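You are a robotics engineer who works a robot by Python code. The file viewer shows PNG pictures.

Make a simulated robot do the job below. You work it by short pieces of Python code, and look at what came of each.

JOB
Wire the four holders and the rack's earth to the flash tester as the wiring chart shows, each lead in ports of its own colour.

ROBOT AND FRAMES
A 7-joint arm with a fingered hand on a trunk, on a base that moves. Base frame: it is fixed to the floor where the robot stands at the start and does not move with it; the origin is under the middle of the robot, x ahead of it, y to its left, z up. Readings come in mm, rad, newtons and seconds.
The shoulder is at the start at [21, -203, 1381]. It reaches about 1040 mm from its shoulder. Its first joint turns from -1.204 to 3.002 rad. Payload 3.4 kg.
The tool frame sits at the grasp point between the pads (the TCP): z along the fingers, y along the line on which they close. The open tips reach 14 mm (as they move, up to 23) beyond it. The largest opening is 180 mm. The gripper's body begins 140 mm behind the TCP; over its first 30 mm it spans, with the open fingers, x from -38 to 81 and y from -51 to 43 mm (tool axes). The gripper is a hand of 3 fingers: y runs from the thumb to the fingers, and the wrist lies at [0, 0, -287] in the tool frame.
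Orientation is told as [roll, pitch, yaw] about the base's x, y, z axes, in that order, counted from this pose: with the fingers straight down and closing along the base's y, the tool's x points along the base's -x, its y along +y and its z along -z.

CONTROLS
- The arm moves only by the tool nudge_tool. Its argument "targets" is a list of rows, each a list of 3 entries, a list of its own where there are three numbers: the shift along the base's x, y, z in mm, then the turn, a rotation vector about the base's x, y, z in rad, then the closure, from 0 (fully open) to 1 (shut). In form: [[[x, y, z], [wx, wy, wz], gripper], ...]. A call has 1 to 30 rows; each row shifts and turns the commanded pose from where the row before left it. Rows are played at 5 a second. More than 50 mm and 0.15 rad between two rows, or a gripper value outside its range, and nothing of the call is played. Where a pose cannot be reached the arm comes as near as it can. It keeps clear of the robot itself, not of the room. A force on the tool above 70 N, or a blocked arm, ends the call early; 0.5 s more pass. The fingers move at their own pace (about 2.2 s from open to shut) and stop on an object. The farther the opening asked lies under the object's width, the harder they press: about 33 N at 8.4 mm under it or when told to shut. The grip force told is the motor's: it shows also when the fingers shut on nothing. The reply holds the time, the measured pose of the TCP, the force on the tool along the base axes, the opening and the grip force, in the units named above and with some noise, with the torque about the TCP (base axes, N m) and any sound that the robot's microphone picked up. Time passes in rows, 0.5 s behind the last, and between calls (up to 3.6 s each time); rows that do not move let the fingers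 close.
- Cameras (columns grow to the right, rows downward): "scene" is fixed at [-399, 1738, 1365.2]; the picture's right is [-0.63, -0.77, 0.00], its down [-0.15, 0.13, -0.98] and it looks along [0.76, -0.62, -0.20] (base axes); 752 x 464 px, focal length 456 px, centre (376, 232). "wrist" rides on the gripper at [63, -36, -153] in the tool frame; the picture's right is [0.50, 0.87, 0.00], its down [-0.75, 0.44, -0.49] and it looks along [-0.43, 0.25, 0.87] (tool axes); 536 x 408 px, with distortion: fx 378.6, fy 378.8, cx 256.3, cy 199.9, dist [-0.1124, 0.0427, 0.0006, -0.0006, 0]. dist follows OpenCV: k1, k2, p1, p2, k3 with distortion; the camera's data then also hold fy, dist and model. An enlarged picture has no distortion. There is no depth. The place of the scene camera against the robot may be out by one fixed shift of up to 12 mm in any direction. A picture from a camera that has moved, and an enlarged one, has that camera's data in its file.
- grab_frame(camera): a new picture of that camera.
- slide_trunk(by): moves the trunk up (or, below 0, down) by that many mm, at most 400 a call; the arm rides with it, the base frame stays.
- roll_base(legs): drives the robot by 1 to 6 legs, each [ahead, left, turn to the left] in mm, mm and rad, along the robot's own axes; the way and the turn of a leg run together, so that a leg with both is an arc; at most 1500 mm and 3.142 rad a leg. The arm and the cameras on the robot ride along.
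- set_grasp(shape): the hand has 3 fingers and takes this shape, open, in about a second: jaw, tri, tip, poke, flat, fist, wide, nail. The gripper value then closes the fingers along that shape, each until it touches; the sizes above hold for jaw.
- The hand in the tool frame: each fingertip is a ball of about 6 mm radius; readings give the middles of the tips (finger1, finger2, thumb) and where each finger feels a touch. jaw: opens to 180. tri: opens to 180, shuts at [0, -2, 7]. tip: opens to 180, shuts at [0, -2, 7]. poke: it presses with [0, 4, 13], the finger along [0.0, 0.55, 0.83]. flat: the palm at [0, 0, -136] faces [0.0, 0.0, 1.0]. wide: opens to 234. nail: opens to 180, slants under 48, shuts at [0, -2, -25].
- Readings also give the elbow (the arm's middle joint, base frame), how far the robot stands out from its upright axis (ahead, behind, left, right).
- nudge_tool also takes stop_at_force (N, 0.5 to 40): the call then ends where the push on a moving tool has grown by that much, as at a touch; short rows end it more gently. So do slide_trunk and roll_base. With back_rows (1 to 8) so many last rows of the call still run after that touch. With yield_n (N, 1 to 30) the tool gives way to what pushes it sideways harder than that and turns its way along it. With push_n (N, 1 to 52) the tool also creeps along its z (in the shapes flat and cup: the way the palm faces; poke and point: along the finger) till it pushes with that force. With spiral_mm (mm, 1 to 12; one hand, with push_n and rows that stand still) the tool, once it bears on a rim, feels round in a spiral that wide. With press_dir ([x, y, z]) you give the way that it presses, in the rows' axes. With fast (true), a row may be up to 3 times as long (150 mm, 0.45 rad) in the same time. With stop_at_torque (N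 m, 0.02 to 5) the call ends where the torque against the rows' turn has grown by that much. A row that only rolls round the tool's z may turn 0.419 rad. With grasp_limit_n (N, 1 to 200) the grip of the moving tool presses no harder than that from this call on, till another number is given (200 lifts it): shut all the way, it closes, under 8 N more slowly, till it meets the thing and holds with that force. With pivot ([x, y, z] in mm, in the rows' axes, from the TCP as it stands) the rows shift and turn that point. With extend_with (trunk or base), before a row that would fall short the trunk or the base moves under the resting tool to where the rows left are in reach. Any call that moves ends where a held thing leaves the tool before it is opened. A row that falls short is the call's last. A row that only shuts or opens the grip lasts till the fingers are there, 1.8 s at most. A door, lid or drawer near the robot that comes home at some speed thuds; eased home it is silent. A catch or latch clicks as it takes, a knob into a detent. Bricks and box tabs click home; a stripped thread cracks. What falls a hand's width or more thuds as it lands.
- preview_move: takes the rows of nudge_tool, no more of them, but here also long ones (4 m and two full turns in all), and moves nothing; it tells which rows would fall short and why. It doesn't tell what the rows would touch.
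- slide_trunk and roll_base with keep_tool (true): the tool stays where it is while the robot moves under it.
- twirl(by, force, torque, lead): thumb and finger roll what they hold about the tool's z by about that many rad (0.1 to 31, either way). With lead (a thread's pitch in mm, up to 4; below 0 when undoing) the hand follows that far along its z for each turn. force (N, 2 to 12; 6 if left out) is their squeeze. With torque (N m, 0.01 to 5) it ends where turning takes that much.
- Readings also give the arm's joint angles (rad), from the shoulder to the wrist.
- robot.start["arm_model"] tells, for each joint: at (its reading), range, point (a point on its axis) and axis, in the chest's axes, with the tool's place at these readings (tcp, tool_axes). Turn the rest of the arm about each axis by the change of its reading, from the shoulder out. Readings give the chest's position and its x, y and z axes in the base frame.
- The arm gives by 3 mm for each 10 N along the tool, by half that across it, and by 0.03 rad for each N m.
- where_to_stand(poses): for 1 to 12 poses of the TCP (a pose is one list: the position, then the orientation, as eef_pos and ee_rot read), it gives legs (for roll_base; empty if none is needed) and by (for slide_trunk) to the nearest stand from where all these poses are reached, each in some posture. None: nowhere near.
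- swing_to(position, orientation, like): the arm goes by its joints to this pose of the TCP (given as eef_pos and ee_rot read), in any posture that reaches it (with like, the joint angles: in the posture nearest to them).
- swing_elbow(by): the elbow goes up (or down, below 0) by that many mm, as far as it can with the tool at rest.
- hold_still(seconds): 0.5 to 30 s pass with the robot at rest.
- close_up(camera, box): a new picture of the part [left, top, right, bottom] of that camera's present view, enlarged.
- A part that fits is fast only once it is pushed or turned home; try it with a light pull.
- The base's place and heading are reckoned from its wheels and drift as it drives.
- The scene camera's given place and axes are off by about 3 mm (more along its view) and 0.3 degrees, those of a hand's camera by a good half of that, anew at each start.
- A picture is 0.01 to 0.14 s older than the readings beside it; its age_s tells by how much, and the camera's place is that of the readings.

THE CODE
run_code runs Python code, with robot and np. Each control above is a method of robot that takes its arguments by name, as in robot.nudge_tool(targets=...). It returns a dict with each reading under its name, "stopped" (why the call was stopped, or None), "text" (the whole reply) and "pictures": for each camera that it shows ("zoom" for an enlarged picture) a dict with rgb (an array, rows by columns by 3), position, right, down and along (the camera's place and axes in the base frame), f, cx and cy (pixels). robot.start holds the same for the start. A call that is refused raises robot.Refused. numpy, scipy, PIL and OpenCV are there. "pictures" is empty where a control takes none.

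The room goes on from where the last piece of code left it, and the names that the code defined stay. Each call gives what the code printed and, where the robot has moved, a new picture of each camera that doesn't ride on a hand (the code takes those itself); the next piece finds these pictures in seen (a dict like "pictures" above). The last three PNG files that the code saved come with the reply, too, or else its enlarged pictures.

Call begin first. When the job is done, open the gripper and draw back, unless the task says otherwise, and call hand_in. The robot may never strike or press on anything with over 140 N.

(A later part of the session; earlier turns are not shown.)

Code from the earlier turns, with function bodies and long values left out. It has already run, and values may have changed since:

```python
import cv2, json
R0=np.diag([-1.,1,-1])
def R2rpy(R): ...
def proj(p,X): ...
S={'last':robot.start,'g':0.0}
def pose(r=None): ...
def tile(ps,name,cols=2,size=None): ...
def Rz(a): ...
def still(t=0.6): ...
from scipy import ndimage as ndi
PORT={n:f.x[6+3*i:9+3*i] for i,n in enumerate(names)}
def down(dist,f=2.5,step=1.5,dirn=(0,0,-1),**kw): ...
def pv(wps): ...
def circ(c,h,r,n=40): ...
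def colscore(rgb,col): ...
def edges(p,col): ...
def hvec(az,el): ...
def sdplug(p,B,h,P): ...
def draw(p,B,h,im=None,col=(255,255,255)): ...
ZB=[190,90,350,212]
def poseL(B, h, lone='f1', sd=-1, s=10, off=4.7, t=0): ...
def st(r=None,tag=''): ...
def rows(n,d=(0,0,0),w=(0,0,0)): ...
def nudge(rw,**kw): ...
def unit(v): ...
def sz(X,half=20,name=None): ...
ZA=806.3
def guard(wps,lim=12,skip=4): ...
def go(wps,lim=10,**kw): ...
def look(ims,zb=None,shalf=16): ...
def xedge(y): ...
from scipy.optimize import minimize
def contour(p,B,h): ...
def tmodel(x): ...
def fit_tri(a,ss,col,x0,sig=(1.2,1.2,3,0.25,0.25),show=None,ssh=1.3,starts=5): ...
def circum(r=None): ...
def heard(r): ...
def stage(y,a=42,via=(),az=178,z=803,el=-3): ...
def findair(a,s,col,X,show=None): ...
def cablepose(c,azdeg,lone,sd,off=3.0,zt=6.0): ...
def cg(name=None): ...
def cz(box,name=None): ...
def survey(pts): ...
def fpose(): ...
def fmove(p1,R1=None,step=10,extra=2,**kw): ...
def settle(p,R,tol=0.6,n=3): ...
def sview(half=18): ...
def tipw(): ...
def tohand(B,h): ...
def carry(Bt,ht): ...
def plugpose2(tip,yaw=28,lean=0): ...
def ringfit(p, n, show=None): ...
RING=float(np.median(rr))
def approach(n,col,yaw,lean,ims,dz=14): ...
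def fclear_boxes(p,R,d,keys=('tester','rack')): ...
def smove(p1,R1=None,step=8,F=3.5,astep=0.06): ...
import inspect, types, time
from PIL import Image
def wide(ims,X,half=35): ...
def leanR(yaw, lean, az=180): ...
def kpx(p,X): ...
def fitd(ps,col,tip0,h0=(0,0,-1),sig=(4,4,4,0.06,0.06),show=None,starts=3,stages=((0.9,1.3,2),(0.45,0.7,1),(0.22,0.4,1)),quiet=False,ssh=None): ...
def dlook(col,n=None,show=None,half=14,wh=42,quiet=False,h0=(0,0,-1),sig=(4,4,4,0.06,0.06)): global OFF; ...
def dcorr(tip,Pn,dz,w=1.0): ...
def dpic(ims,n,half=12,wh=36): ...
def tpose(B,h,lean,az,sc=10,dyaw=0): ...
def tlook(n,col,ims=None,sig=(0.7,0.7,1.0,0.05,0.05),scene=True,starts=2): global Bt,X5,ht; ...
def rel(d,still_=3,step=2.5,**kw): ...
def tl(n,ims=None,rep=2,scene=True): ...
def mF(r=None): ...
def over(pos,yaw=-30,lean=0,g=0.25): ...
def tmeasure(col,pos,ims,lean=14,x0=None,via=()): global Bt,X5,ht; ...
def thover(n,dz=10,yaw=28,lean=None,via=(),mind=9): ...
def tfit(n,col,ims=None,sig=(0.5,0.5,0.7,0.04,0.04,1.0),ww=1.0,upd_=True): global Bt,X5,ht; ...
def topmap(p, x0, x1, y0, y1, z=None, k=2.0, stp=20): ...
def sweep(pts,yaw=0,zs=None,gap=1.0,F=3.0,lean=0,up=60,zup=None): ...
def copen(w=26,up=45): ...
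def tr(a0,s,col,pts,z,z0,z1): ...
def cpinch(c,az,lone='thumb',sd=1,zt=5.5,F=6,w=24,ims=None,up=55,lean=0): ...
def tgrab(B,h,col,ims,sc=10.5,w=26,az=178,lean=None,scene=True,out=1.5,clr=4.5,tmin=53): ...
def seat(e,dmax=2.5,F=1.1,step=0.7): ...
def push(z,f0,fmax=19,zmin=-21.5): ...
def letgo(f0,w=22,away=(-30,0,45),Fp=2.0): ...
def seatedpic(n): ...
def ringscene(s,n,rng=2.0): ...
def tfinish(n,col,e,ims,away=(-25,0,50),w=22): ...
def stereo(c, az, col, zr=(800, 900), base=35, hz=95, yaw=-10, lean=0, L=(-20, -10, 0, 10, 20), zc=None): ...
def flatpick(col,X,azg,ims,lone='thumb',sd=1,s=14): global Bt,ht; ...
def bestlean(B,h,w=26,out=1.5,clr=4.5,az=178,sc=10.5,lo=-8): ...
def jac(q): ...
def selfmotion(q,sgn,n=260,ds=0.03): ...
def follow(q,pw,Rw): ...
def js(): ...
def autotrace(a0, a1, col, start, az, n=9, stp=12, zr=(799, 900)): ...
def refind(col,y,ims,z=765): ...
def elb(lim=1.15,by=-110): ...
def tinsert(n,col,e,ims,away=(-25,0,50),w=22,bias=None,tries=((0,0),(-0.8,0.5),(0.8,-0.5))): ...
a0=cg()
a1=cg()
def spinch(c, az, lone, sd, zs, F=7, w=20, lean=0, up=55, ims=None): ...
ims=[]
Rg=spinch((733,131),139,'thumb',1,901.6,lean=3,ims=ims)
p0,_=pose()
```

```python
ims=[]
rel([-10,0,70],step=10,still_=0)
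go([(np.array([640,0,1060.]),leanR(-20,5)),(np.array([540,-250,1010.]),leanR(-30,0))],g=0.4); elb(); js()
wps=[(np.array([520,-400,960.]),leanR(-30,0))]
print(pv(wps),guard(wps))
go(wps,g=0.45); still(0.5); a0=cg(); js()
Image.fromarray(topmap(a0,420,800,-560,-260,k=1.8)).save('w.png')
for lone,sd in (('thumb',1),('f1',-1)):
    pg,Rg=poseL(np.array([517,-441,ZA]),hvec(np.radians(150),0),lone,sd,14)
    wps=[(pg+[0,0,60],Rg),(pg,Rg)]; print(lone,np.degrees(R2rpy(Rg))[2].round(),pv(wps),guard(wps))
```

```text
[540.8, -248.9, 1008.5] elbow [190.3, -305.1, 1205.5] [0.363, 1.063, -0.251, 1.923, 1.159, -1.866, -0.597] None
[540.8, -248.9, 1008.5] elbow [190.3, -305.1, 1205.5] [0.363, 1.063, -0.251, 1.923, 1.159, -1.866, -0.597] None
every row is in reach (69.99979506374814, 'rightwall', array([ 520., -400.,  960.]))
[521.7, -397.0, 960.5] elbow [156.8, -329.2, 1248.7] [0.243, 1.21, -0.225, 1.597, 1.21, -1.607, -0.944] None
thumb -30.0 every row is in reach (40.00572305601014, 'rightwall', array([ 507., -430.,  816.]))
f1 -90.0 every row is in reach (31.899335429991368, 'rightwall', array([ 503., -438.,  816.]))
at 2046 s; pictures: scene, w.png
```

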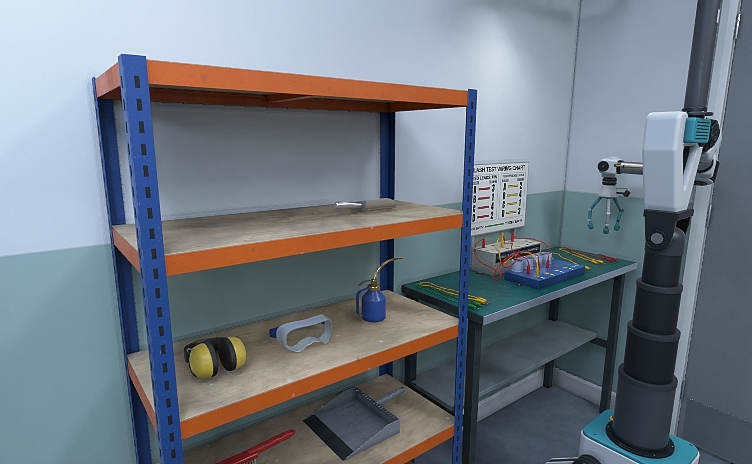

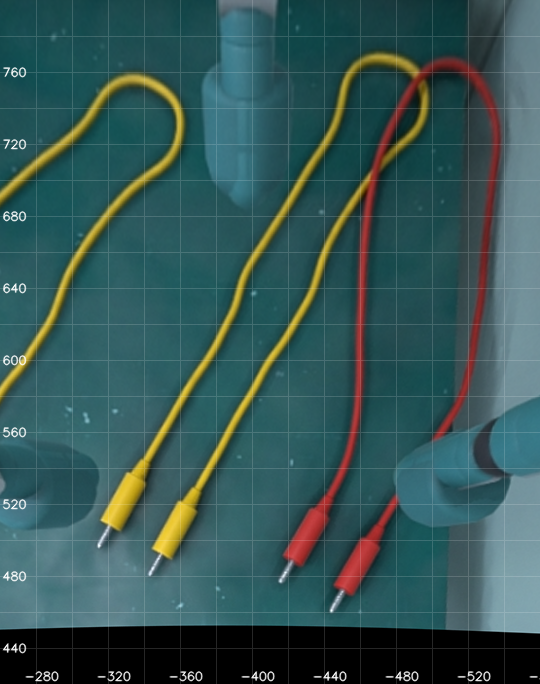

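```python
ims=[]
flatpick('r',(503,-431),150,ims,lone='thumb',sd=1); js()
p0,Ra=pose()
smove(p0+[-20,15,30],Ra,step=8,F=3)
smove([430,-310,860],Rz(np.radians(25))@Ra,step=10,F=3)
a,s=stage(-255,a=44)
B,h=findair(a,s,'r',[385,-255,760],ims)
print('from edge',xedge(B[1])-B[0]); Bs_,hs_=B,h; js(); elb()
go([(np.array([480,-330,1020.]),leanR(-30,0))],g=0.3); still(0.6); a0=cg(); js()
ims=ims[2:]+[topmap(a0,420,830,-560,-140,k=1.2)]
tile(ims,'w.png',cols=3)
```

```text
fit B [ 514.637 -437.353  806.3  ] az 150.0 el -0.0 [(285, 0.04)]
fit B [ 513.865 -437.83   806.3  ] az 150.2 el -0.0 [(211, 0.06)]
fit B [ 514.225 -436.756  806.301] az 150.2 el -0.0 [(314, 0.06)]
pressed [503.9, -425.9, 814.8] mF [-0.29, 0.01, 2.14] w 28.7 gf 0.1 tips [[17.7, 9.5, 6.8], [-17.9, 9.9, 6.8], [-0.4, -20.0, 6.7]] touch [[18.5, 10.7, 14.9], [-16.9, 10.1, 14.8], None] []
fit B [ 514.829 -437.271  806.301] az 150.1 el -0.0 [(333, 0.06)]
pinch pt in hand [-1.752 -4.796  7.666]
shut [503.4, -427.1, 813.3] mF [-0.14, -0.34, 2.34] w 13.6 gf 10.0 tips [[6.6, 5.4, 5.5], [-3.9, 5.9, 5.1], [-0.2, -13.2, 6.8]] touch [[3.7, 3.2, 6.5], [-2.9, 2.7, 5.9], [0.1, -10.1, 7.1]] []
[503.3, -426.4, 828.2] elbow [158.1, -304.5, 1198.4] [0.206, 1.075, -0.318, 1.346, 1.101, -1.388, -1.107] None
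 [355.2, -250.6, 808.5] mF [-0.01, -0.17, -0.22] w 12.9 gf 9.6 tips [[6.6, 5.4, 5.5], [-3.9, 5.9, 5.1], [-0.2, -13.2, 6.8]] touch [[4.7, 4.0, 5.6], [-2.3, 4.5, 5.8], [-0.4, -9.2, 6.9]] []
blob [ 382.679 -253.943  741.225] [0.558533482293101, 0.5585334822931243] [-0.207  0.115 -0.972]
fitw B [ 385.8   -255.52   753.599] az 150.0 el -76.6 [(87, 0.37), (186, 0.09)]
from edge 28.262635174788613
[355.5, -251.0, 849.0] elbow [6.0, -330.3, 1270.8] [-0.869, 1.178, 0.267, 2.217, 0.922, -1.203, -1.009] None
[355.5, -251.0, 849.2] elbow [-24.1, -275.2, 1166.2] [-0.635, 0.876, 0.265, 2.206, 0.829, -1.492, -1.218] None
[479.5, -329.8, 1020.1] elbow [111.8, -343.3, 1273.3] [-0.099, 1.283, 0.131, 1.946, 1.307, -1.702, -0.719] None
at 2083 s; pictures: scene, w.png
```

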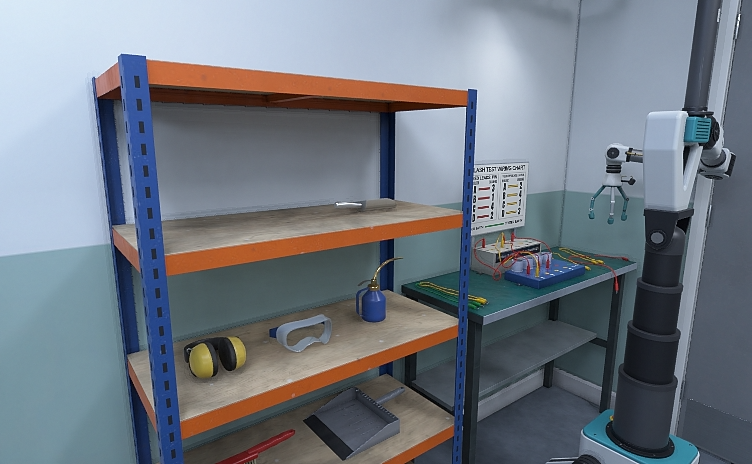

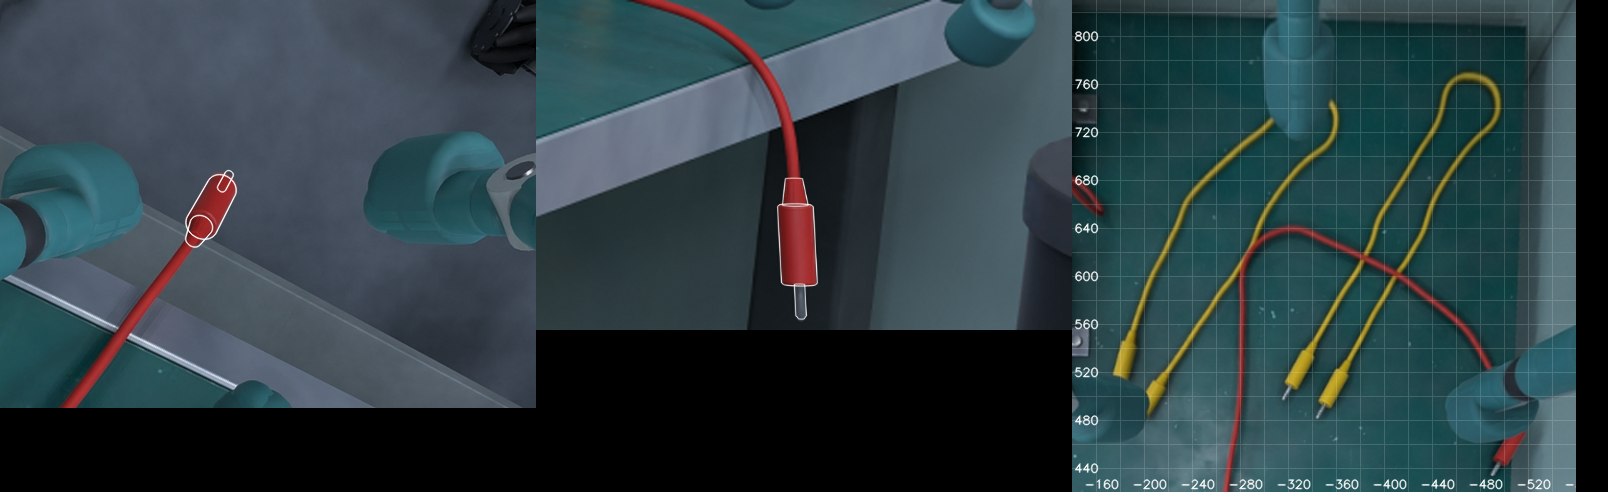

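```python
ims=[]
go([(np.array([380,-255,900.]),leanR(10,0))],g=1-50/180); elb()
B,h=refind('r',-255,None,z=745)
ln=tgrab(B,h,'r',ims,lean=max(bestlean(B,h),12)); js()
ims=[]
Rv=leanR(28,12)
smove([385,-200,850],Rv,step=10,F=2); elb()
smove([420,-110,900],Rv,step=10,F=2); elb()
s=sz([480,-400,820],45); ims.append(s['rgb'])
smove([470,-50,935],Rv,step=10,F=2); still(0.6); st(); js()
tmp=[]
X5,Bt,ht=fit_tri(cz(ZB),[sview()],'r',np.r_[circum(),12,0.18,0.1],show=tmp,starts=5)
ims.append(np.hstack([t_[:400] for t_ in tmp]))
s=sz([480,-400,820],45); ims.append(s['rgb'])
tile(ims,'w.png',cols=2)
```

```text
blob [ 383.049 -254.045  741.123] [0.269236649253134, 0.2692366492531844] [-0.206  0.118 -0.971]
fitw B [ 385.828 -255.501  753.541] az 150.8 el -77.1 [(76, 0.31), (182, 0.09)]
from edge 28.2
lean 12 t 66 clear 10.2
grip pt off [-0.5 -0.3 -0.8] h [-0.2   0.12 -0.97] None
12N [381.8, -255.4, 749.7] mF [0.12, -0.01, -0.02] w 9.6 gf 12.2 tips [[8.2, 4.0, 6.2], [-9.6, 5.0, 7.0], [0.4, -10.3, 6.0]] touch [[4.6, 2.7, 8.1], [-6.4, 3.2, 7.2], [-1.1, -5.3, 6.1]] []
[367.1, -254.6, 777.4] elbow [-37.7, -281.5, 1185.3] [-0.712, 0.922, 0.094, 2.075, 0.665, -1.077, -1.663] None
 [469.0, -52.4, 932.9] mF [-0.21, -0.22, -0.07] w 9.9 gf 12.0 tips [[8.0, 3.4, 6.4], [-9.4, 4.1, 7.2], [0.1, -9.2, 6.1]] touch [[4.1, 3.4, 8.0], [-6.5, 3.2, 6.7], [-0.6, -5.7, 7.0]] []
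[469.0, -52.4, 932.9] elbow [126.3, -257.3, 1123.7] [0.017, 0.869, -0.417, 2.419, 0.66, -1.735, -1.206] None
tri c [-2.248  1.819] s 12.9 h [0.122 0.267 0.956] t 72.9 tip [ 1.436  9.873 35.282] shifts [ 0.37  -0.549] score 54
at 2114 s; pictures: scene, w.png
```

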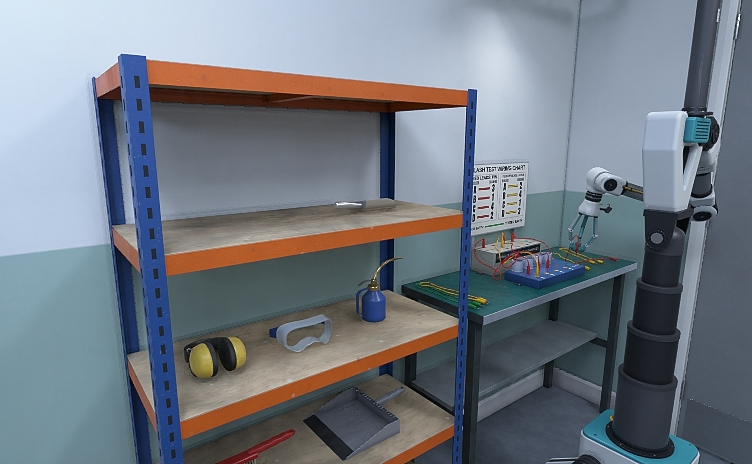

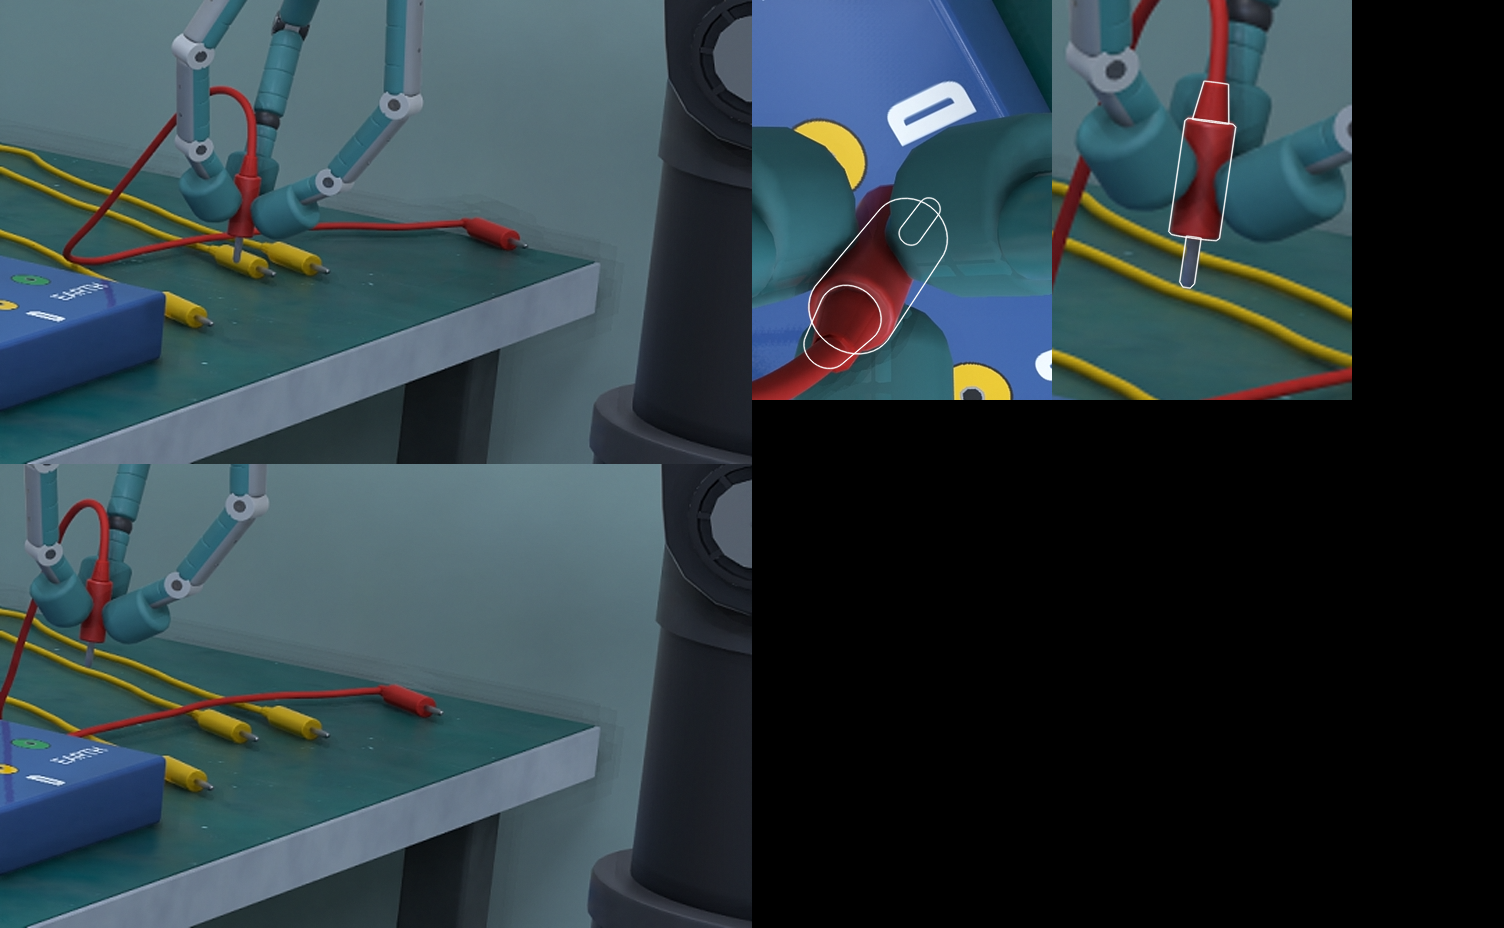

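```python
def tealmask(p,dil=3):
    x=cv2.GaussianBlur(np.asarray(p['rgb']).astype(np.float32),(0,0),1.0); R_,G_,B_=x[...,0],x[...,1],x[...,2]; sm=R_+G_+B_+10
    m=((G_-R_)/sm>0.075)&((B_-R_)/sm>0.06)&((B_-G_)/sm<0.055)
    m=cv2.morphologyEx(m.astype(np.uint8),cv2.MORPH_OPEN,np.ones((5,5),np.uint8))
    m=cv2.dilate(m,np.ones((dil,dil),np.uint8))
    return cv2.GaussianBlur(m.astype(np.float32),(0,0),1.0)
def bil(im,U):
    U=U.astype(np.float32); o=cv2.remap(im,U[None,:,0],U[None,:,1],cv2.INTER_LINEAR,borderMode=cv2.BORDER_REPLICATE); return o[0]
def mapc(im,U):
    if im.ndim==2: return ndi.map_coordinates(im,[U[:,1],U[:,0]],order=1,mode='nearest')
    return np.stack([ndi.map_coordinates(im[...,i],[U[:,1],U[:,0]],order=1,mode='nearest') for i in range(im.shape[2])],1)
def feat2(p,col,sig_mm,k):
    x=np.asarray(p['rgb']).astype(np.float32); sg=max(0.6,sig_mm*k)
    c=np.clip(colscore(p['rgb'],col)/0.1,-1,1).astype(np.float32)
    lab=cv2.cvtColor(np.asarray(p['rgb']).astype(np.uint8),cv2.COLOR_RGB2LAB).astype(np.float32)
    return cv2.GaussianBlur(np.dstack([c,lab]),(0,0),sg)
def vs2(p,F,M,B,h,dl,pinw=1.0):
    X,N,XP,NP=contour(p,B,h); n=len(X)
    A=np.vstack([X,XP]); NN=np.vstack([N,NP]); m=len(A)
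    U=proj(p,np.vstack([A-dl*NN,A+dl*NN])); f=mapc(F,U); d=f[:m]-f[m:]
    w=np.ones(m) if M is None else (lambda q:(1-q[:m])*(1-q[m:]))(mapc(M,U))
    l=np.tanh(np.linalg.norm(d[:,1:],axis=1)/35); c=np.tanh(np.maximum(d[:,0],-0.3)/0.8)
    return float(np.sum(w[:n]*(0.5*c[:n]+0.5*l[:n]))+pinw*np.sum(w[n:]*l[n:]))
def fit_tri2(a,s,col,x0,sig=(1.2,1.2,2.5,0.2,0.2),ssh=1.3,starts=5,mask=True,show=None,ww=1.5):
    x0=np.r_[x0,0,0]; sig=np.r_[sig,ssh,ssh]; Ma=tealmask(a) if mask else None
    stages=((0.8,1.2),(0.4,0.65),(0.2,0.38))
    FF=[(feat2(a,col,sm,kpx(a,a['tp'])),feat2(s,col,sm,kpx(s,s['tp']))) for sm,_ in stages]
    def mod(z):
        x=x0+z*sig; b,h=tmodel(x[:5])
        return (a['tp']+a['tR']@b,a['tR']@h),(s['tp']+s['tR']@b+x[5]*np.array(s['right'])+x[6]*np.array(s['down']),s['tR']@h),x
    rs_=np.random.RandomState(1); out=[]
    for i in range(starts):
        z=np.zeros(7) if i==0 else rs_.randn(7)*0.5
        for (sm,dl),(Fa,Fs) in zip(stages,FF):
            def f(z):
                A,Bs,x=mod(z); return -ww*vs2(a,Fa,Ma,*A,dl)-vs2(s,Fs,None,*Bs,dl)+0.5*z@z
            r=minimize(f,z,method='BFGS',options=dict(eps=0.01,maxiter=30,gtol=0.05)); z=r.x
        out.append((r.fun,z))
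    out.sort(key=lambda t:t[0]); A,Bs,x=mod(out[0][1]); b,h=tmodel(x[:5])
    print('tri2 c',x[:2].round(1),'s %.1f'%x[2],'h',h.round(3),'t %.1f'%np.degrees(np.arcsin(h[2])),'tip',(b+43*h).round(1),'sh',x[5:].round(1),[round(o[0]) for o in out])
    if show is not None: show.append(np.hstack([a['rgb'][40:400,120:400],draw(a,*A)[40:400,120:400],draw(s,*Bs)[40:400,236:516]]))
    return x[:5],b,h
ims=[]
a=cz(ZB); s=sview()
r_=fit_tri2(a,s,'r',np.r_[circum(),12,0.18,0.1],show=ims)
ims.append(np.dstack([(tealmask(a)*255).astype(np.uint8)]*3)[40:400,120:400])
tile(ims,'w.png',cols=2)
```

```text
tri2 c [-2.6  0.3] s 13.6 h [0.137 0.079 0.987] t 80.9 tip [ 1.4  2.6 35.5] sh [0.8 0.5] [-65, -63, -58, -58, -56]
at 2114 s; pictures: w.png
```

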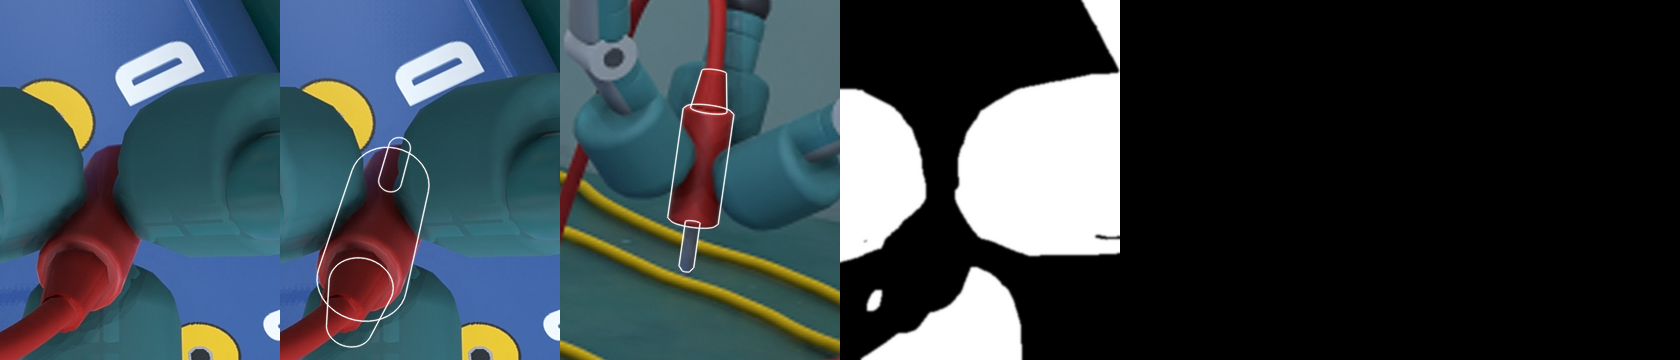

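```python
def tealmask(p,dil=3):
    x=cv2.GaussianBlur(np.asarray(p['rgb']).astype(np.float32),(0,0),1.0); R_,G_,B_=x[...,0],x[...,1],x[...,2]; sm=R_+G_+B_+10
    m=((G_-R_)/sm>0.075)&((B_-R_)/sm>0.06)&((B_-G_)/sm<0.055)
    m=cv2.morphologyEx(m.astype(np.uint8),cv2.MORPH_OPEN,np.ones((5,5),np.uint8))
    m[270:]=0
    m=cv2.dilate(m,np.ones((dil,dil),np.uint8))
    return cv2.GaussianBlur(m.astype(np.float32),(0,0),1.0)
ims=[]
r_=fit_tri2(a,s,'r',np.r_[circum(),12,0.18,0.1],show=ims,starts=8,ww=2.5)
r2=fit_tri2(a,s,'r',np.r_[circum(),12,0.22,0.15],show=ims,starts=4,ww=5,sig=(1.5,1.5,2,0.1,0.1))
tile([cv2.resize(i,None,fx=1.5,fy=1.5,interpolation=cv2.INTER_CUBIC) for i in ims],'w.png',cols=1)
```

```text
tri2 c [-2.2  0.5] s 13.1 h [0.133 0.15  0.98 ] t 78.4 tip [ 1.7  5.  35.8] sh [0.4 0. ] [-97, -97, -96, -96, -96, -94, -91, -78]
tri2 c [-6.5  1.4] s 13.9 h [-0.273  0.22   0.936] t 69.5 tip [-14.5   7.9  33.8] sh [ 1.6 -0.2] [-206, -204, -193, -150]
at 2114 s; pictures: w.png
```

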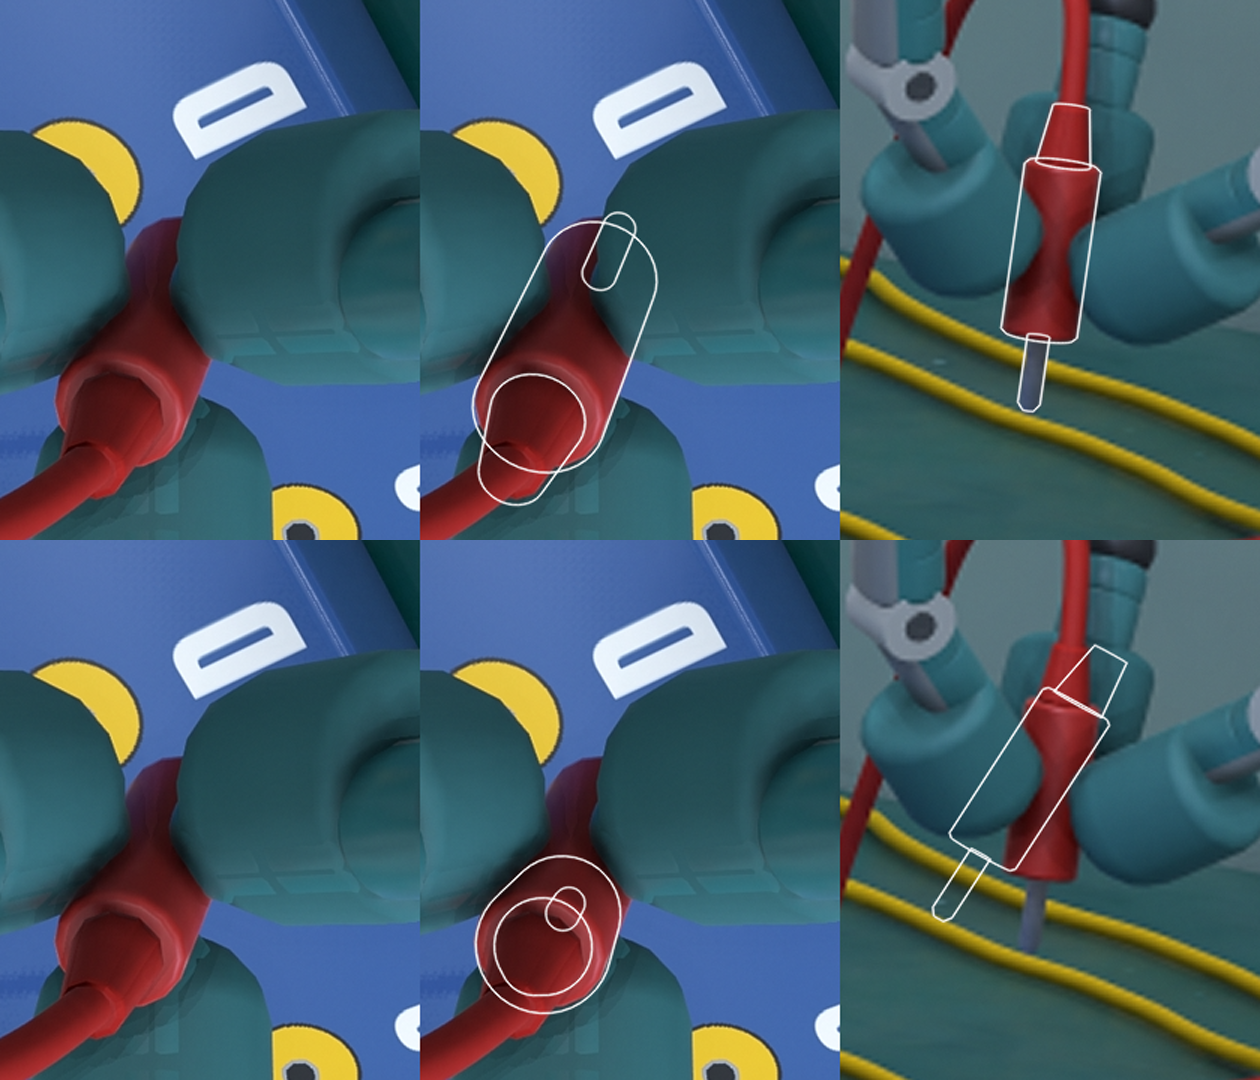

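```python
def wedges(a,col):
    E=edges(a,col); M=tealmask(a,dil=9)
    E=E[(mapc(M,E)<0.2)&(E[:,0]>130)&(E[:,0]<380)&(E[:,1]>90)&(E[:,1]<400)]
    return E[::2]
def wcost(a,E,B,h,c):
    k=kpx(a,B+10*h); d=sdplug(a,B,h,E)/k
    return float(np.sum(1-np.exp(-0.5*(d/c)**2))-len(E))
def fit3(a,s,col,x0,sig,Ps=None,Pw=None,starts=3,ww=0.5,ssh=1.3,stages=((0.8,1.2,1.0),(0.4,0.65,0.45),(0.2,0.38,0.2))):
    E=wedges(a,col); anch=Ps is not None
    x0=np.r_[x0,0,0]; sig=np.r_[sig,(1.0,1e-3) if anch else (ssh,ssh)]
    FF=[feat2(s,col,sm,kpx(s,a['tp'])) for sm,_,_ in stages]
    dw=unit(Pw-np.array(a['position'])) if anch else None
    def mod(z):
        x=x0+z*sig; b,h=tmodel(x[:5]); A=(a['tp']+a['tR']@b,a['tR']@h)
        if anch: return A,(A[0]-Pw+Ps+x[5]*dw,A[1]),x
        return A,(s['tp']+s['tR']@b+x[5]*np.array(s['right'])+x[6]*np.array(s['down']),s['tR']@h),x
    rs_=np.random.RandomState(1); out=[]
    for i in range(starts):
        z=np.zeros(7) if i==0 else rs_.randn(7)*0.5
        for (sm,dl,c),Fs in zip(stages,FF):
            def f(z):
                A,Bs,x=mod(z); return ww*wcost(a,E,*A,c)-vs2(s,Fs,None,*Bs,dl)+0.5*z@z
            r=minimize(f,z,method='BFGS',options=dict(eps=0.01,maxiter=20,gtol=0.05)); z=r.x
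        out.append((r.fun,z))
    out.sort(key=lambda t:t[0]); A,Bs,x=mod(out[0][1]); b,h=tmodel(x[:5])
    nin=int(np.sum(np.abs(sdplug(a,*A,E))<1.5))
    print('fit3 c',x[:2].round(1),'s %.1f'%x[2],'h',h.round(3),'tip',(b+43*h).round(1),'sh',x[5:].round(1),'in %d/%d'%(nin,len(E)),[round(o[0]) for o in out])
    return x,A,Bs,E
def showfit(a,s,A,Bs,E):
    im=draw(a,*A)
    raw=np.array(a['rgb']).copy()
    for u,v in E[::2]: raw[int(round(v)),int(round(u))]=(255,255,0)
    return np.hstack([raw[40:400,120:400],im[40:400,120:400],s['rgb'][40:400,276:476],draw(s,*Bs)[40:400,276:476]])
t0=time.time()
x,A,Bs,E=fit3(a,s,'r',np.r_[circum(),12,0.18,0.1],(1.2,1.2,2.5,0.15,0.15),starts=4)
print(time.time()-t0)
Image.fromarray(cv2.resize(showfit(a,s,A,Bs,E),None,fx=1.5,fy=1.5,interpolation=cv2.INTER_CUBIC)).save('w.png')
```

```text
fit3 c [-2.   0.4] s 12.4 h [0.135 0.153 0.979] tip [ 2.1  5.  36.5] sh [ 0.3 -0.6] in 47/101 [-69, -69, -69, -68]
20.741698265075684
at 2114 s; pictures: w.png
```

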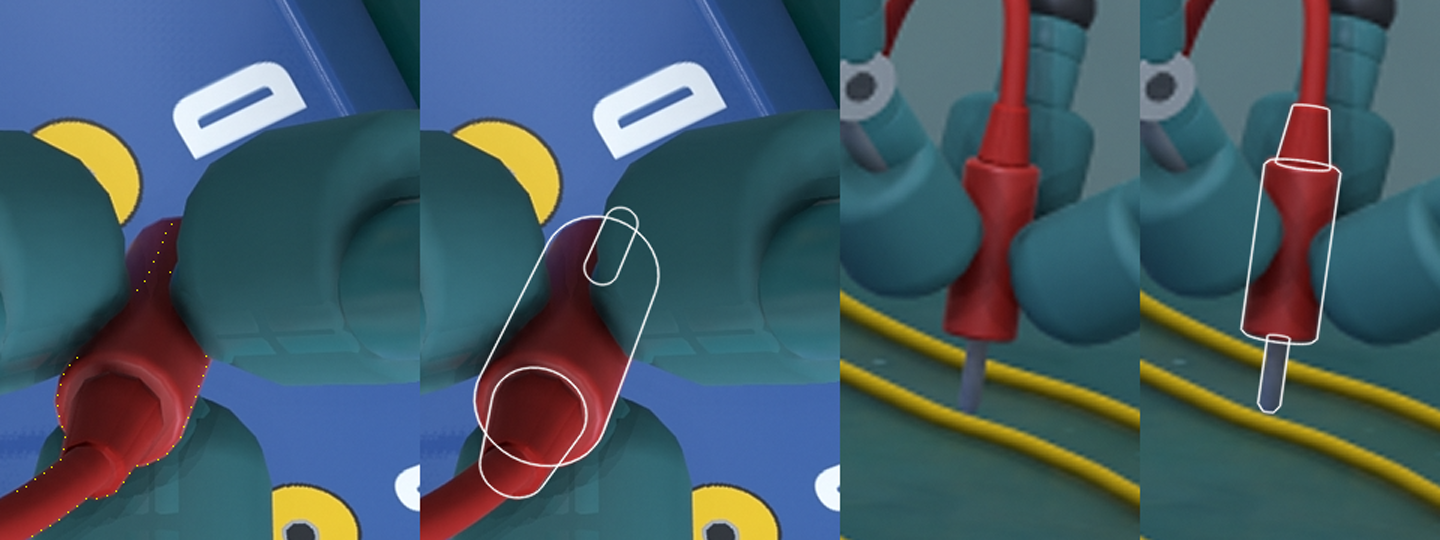

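```python
def cs2(rgb,col):
    x=cv2.GaussianBlur(np.asarray(rgb).astype(np.float32),(0,0),0.8); R_,G_,B_=x[...,0],x[...,1],x[...,2]; sm=R_+G_+B_+15
    return {'r':(R_-G_)/sm-0.06,'y':np.minimum((G_-B_)/sm-0.07,(R_-G_)/sm+0.04),'g':np.minimum((G_-B_)/sm-0.085,(G_-R_)/sm-0.08)}[col]
def wedges(a,col):
    m=ndi.binary_fill_holes(cv2.morphologyEx((cs2(a['rgb'],col)>0).astype(np.uint8),cv2.MORPH_OPEN,np.ones((3,3),np.uint8))).astype(np.uint8)
    m2=cv2.resize(m,None,fx=2,fy=2,interpolation=cv2.INTER_NEAREST)
    cs_,_=cv2.findContours(m2,cv2.RETR_EXTERNAL,cv2.CHAIN_APPROX_NONE)
    E=np.vstack([c[::4,0] for c in cs_ if len(c)>60]).astype(float)/2-0.25
    M=tealmask(a,dil=9)
    return E[(mapc(M,E)<0.2)&(E[:,0]>130)&(E[:,0]<380)&(E[:,1]>90)&(E[:,1]<400)][::2]
def tfit(n,col,ims=None,sig=(0.5,0.5,0.7,0.04,0.04,1.0),ww=0.5,upd_=True,starts=1):
    global X5,Bt,ht,LAST
    a=cz(ZB); s=sz(PORT[n]+[0,0,24],12)
    Pw,sw=ringfit(a,n); Ps,ss_=ringscene(s,n)
    x,A,Bs,E=fit3(a,s,col,X5,sig[:5],Ps=Ps,Pw=Pw,starts=starts,ww=0.5,stages=((0.5,0.8,0.6),(0.2,0.38,0.22)))
    e=Bs[0]+43*Bs[1]-Ps; e0=a['tp']+a['tR']@(Bt+43*ht)-Pw
    print('  err',e.round(2),'(prior',e0.round(2),') h',A[1].round(3),'ring %.0f %.2f'%(sw,ss_),(Pw-PORT[n]).round(1)[:2])
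    if upd_: X5=x[:5]; Bt,ht=tmodel(X5)
    if ims is not None:
        def ov(p,Bh,P):
            im=draw(p,*Bh); cv2.polylines(im,[np.round(proj(p,circ(P,np.array([0,0,1.]),RING))*16).astype(np.int32)],True,(0,255,255),1,cv2.LINE_AA,4); return im
        ims.append(np.hstack([a['rgb'][40:400,120:400],ov(a,A,Pw)[40:400,120:400],s['rgb'][40:400,276:476],ov(s,Bs,Ps)[40:400,276:476]]))
    LAST=(a,s)
    return e
x,A,Bs,E=fit3(a,s,'r',x[:5],(1.2,1.2,2.5,0.15,0.15),starts=1)
ims=[showfit(a,s,A,Bs,E)]
X5=x[:5]; Bt,ht=tmodel(X5)
n='Dr'
thover(n,dz=12)
e=tfit(n,'r',ims)
tile(ims,'w.png',cols=1)
```

```text
fit3 c [-2.   0.5] s 12.7 h [0.133 0.165 0.977] tip [ 2.   5.5 36.1] sh [ 0.2 -0.4] in 66/172 [-79]
lean 0 (108.97169718030332, 'holders', array([546., -42., 886.])) {'tester': 114.8, 'rack': 4.3, 'holders': 19.0}
fit3 c [-1.5  0.5] s 13.2 h [0.134 0.16  0.978] tip [ 2.5  5.3 35.6] sh [-1.8 -0. ] in 63/146 [-69]
  err [-1.69 -0.82 11.95] (prior [-0.68 -0.03  9.87] ) h [-0.001 -0.008 -1.   ] ring 36 0.95 [-0.4 -0.3]
at 2122 s; pictures: scene, w.png
```

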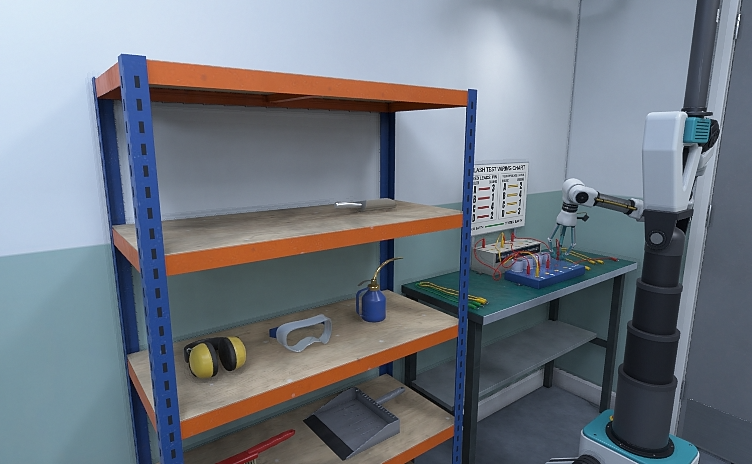

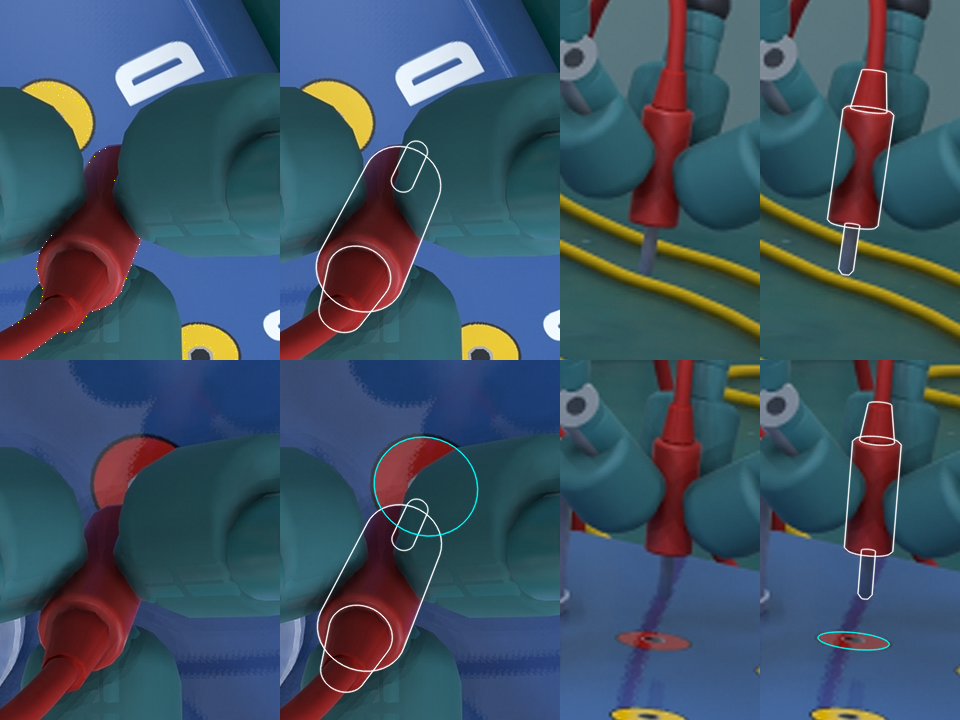

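```python
BIAS=np.array([-0.1,0.2,0])
ims=[]
ok,f0=tinsert(n,'r',e,ims,away=(-15,0,50))
s=sz([560,-220,850],60); ims.append(np.hstack([seatedpic(n),s['rgb'][:340,:640]]))
tile(ims,'w.png',cols=1)
```

```text
fit3 c [-1.5  0.5] s 13.2 h [0.131 0.153 0.98 ] tip [ 2.4  5.  35.7] sh [-0.2 -0. ] in 62/141 [-68]
  err [-0.16 -0.16  4.38] (prior [-0.35  0.05  4.22] ) h [ 0.008 -0.012 -1.   ] ring 31 0.91 [-0.8 -0.6]
  seat 2.4:-0.1 1.0:-0.2 0.3:0.0 -0.4:0.3 -1.1:0.6 -1.8:0.5 -2.5:2.6
fit3 c [-1.1  0.4] s 13.9 h [0.129 0.156 0.979] tip [ 2.7  4.9 35. ] sh [-1.2 -0. ] in 55/133 [-64]
  err [ 0.13 -0.25 -2.28] (prior [ 0.6   0.41 -3.96] ) h [ 0.005 -0.009 -1.   ] ring 22 0.79 [-2.   0.1]
  push -3:3.1 -4:3.4 -5:3.3 -6:3.6 -7:4.0 -9:4.9 -10:6.8 -11:8.4 -13:9.4 -14:10.8 -15:11.3 -17:9.9 side [-1.1  0.9] SNAP
  pull [2.8, 1.7, -0.4, -1.2, -3.6] HELD
at 2167 s; pictures: scene, w.png
```

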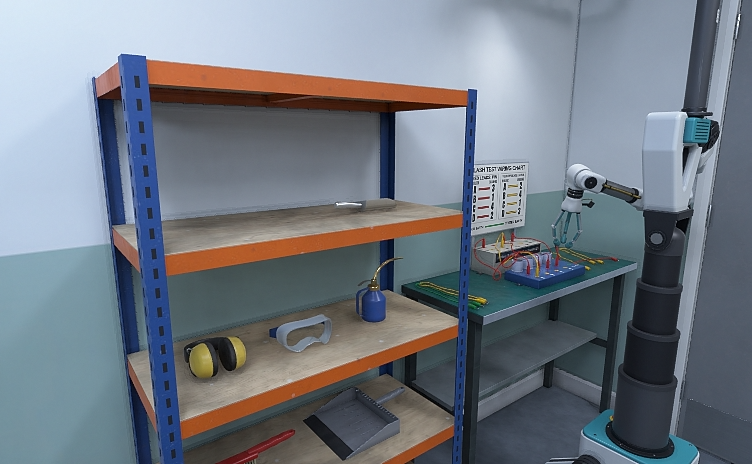

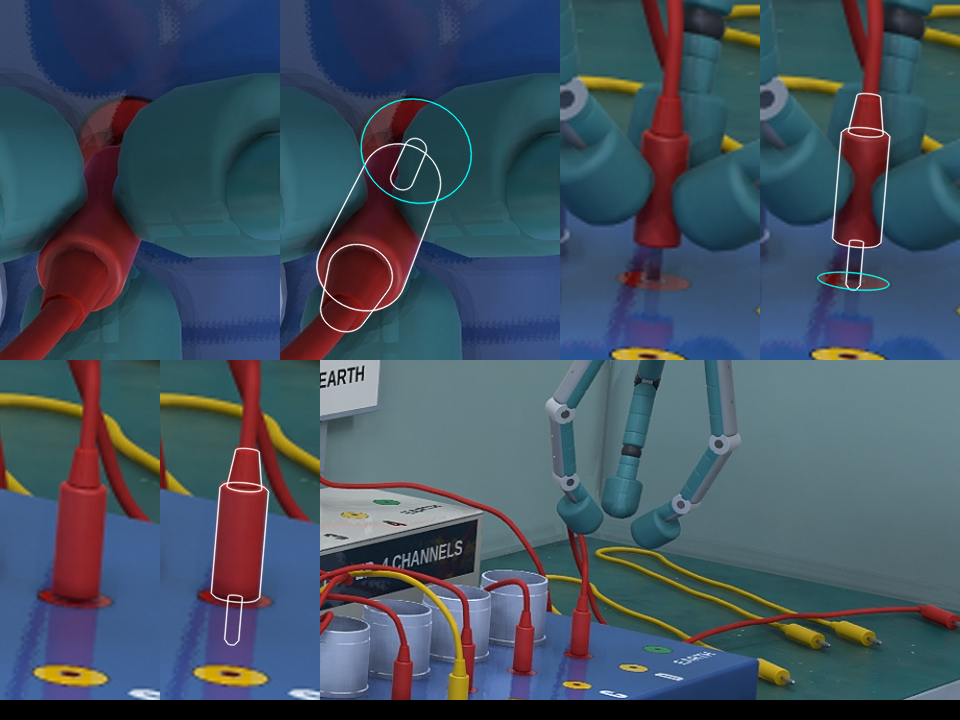

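```python
BIAS=np.zeros(3)
go([(np.array([520,-200,1020.]),leanR(0,0)),(np.array([570,-400,930.]),leanR(-30,0))],g=1-90/180); still(0.5); a1=cg(); js()
go([(np.array([490,-400,930.]),leanR(-30,0))],g=1-90/180); still(0.5); a0=cg(); js()
ims=[topmap(a0,440,640,-530,-290,k=2.2),topmap(a1,440,640,-530,-290,k=2.2)]
tile(ims,'w.png',cols=2)
```

```text
[569.7, -401.3, 932.2] elbow [208.0, -304.9, 1226.7] [0.506, 1.082, -0.436, 1.372, 1.126, -1.597, -1.025] None
[490.1, -401.2, 928.1] elbow [130.5, -344.4, 1288.4] [0.08, 1.339, -0.272, 1.644, 1.316, -1.401, -0.909] None
at 2173 s; pictures: scene, w.png
```

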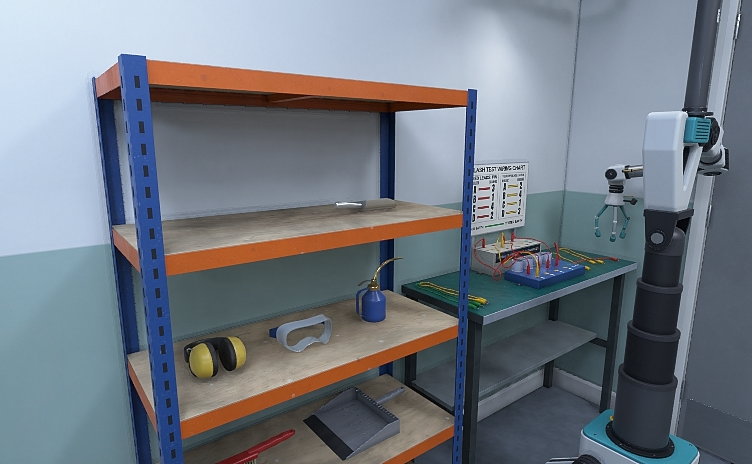

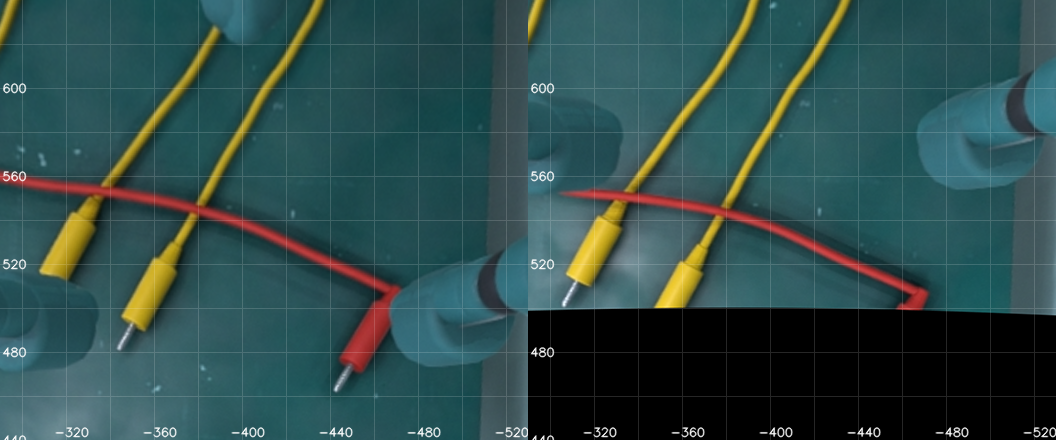

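```python
T3=autotrace(a0,a1,'r',(508,-468),68,n=7)
```

```text
(np.int64(182), np.int64(132)) [[511.2, -457.0, 807.8], [499.4, -450.0, 841.7]]
(np.int64(192), np.int64(136)) [[514.3, -449.5, 808.4]]
(np.int64(211), np.int64(143)) [[520.4, -435.6, 807.4]]
(np.int64(225), np.int64(149)) [[525.1, -424.9, 808.4]]
(np.int64(239), np.int64(155)) [[530.6, -414.3, 807.4]]
(np.int64(254), np.int64(161)) [[535.6, -402.7, 807.7]]
(np.int64(267), np.int64(165)) [[539.1, -392.5, 807.7]]
at 2173 s; pictures: none, as the robot has not moved
```

```python
def cstage(Rg,dyaw,y,dist,col,ims,via=(),zc=895):
    # cord pinched 'dist' mm from the plug's rear end; hang it over the front edge
    R2=Rz(np.radians(dyaw))@Rg; xe=xedge(y); xf=xe+dist-41
    wps=list(via)+[(np.array([xe+60,y,zc]),R2),(np.array([min(xf,xe)-6,y,zc-10]),R2),(np.array([min(xf,xe)-6,y,832.]),R2),(np.array([xf,y,817.]),R2)]
    t=pv(wps); g=guard(wps)
    if 'short' in t or g[0]<10: raise RuntimeError((t,g))
    for w_ in wps:
        smove(*w_,step=8,F=2.5)
        if S['last']['stopped'] and w_ is not wps[-1]: raise RuntimeError('stopped')
    still(0.6); s=sz([xe,y,800],26); ims.append(cv2.resize(s['rgb'],(536,331),interpolation=cv2.INTER_AREA))
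    copen(w=24,up=45); elb()
    return refind(col,y,ims)
ims=[]
Rg=cpinch([522,-432,808],246,'f1',-1,zt=6.8,w=22)
p0,_=pose()
smove(p0+[0,5,30],Rg,step=5,F=2.5); smove(p0+[0,25,90],Rg,step=8,F=2.5); still(0.5)
s=sz(p0+[0,10,50],26); ims.append(cv2.resize(s['rgb'],(536,331),interpolation=cv2.INTER_AREA))
try: B,h=cstage(Rg,-62,-255,40,'r',ims,via=[(np.array([530,-320,900.]),Rz(np.radians(-35))@Rg)])
finally: tile(ims,'w.png',cols=2)
```

```text
pinch [526.2, -433.9, 815.7] mF [0.45, -0.34, 1.33] w 0.0 gf 6.2 tips [[7.1, 4.9, 8.5], [-5.4, 3.3, 9.1], [-0.4, -3.0, 8.8]] touch None []
[413.5, -255.2, 860.3] elbow [47.1, -284.6, 1158.0] [-0.34, 0.942, 0.091, 2.072, 0.906, -1.602, -0.237] None
blob [ 389.074 -251.325  748.075] [0.13700873938440164, 0.13700873938419686] [-0.009  0.005 -1.   ]
fitw B [ 389.088 -251.649  761.175] az 150.8 el -89.9 [(60, 0.29), (178, 0.11)]
from edge 25.1
at 2213 s; pictures: scene, w.png
```

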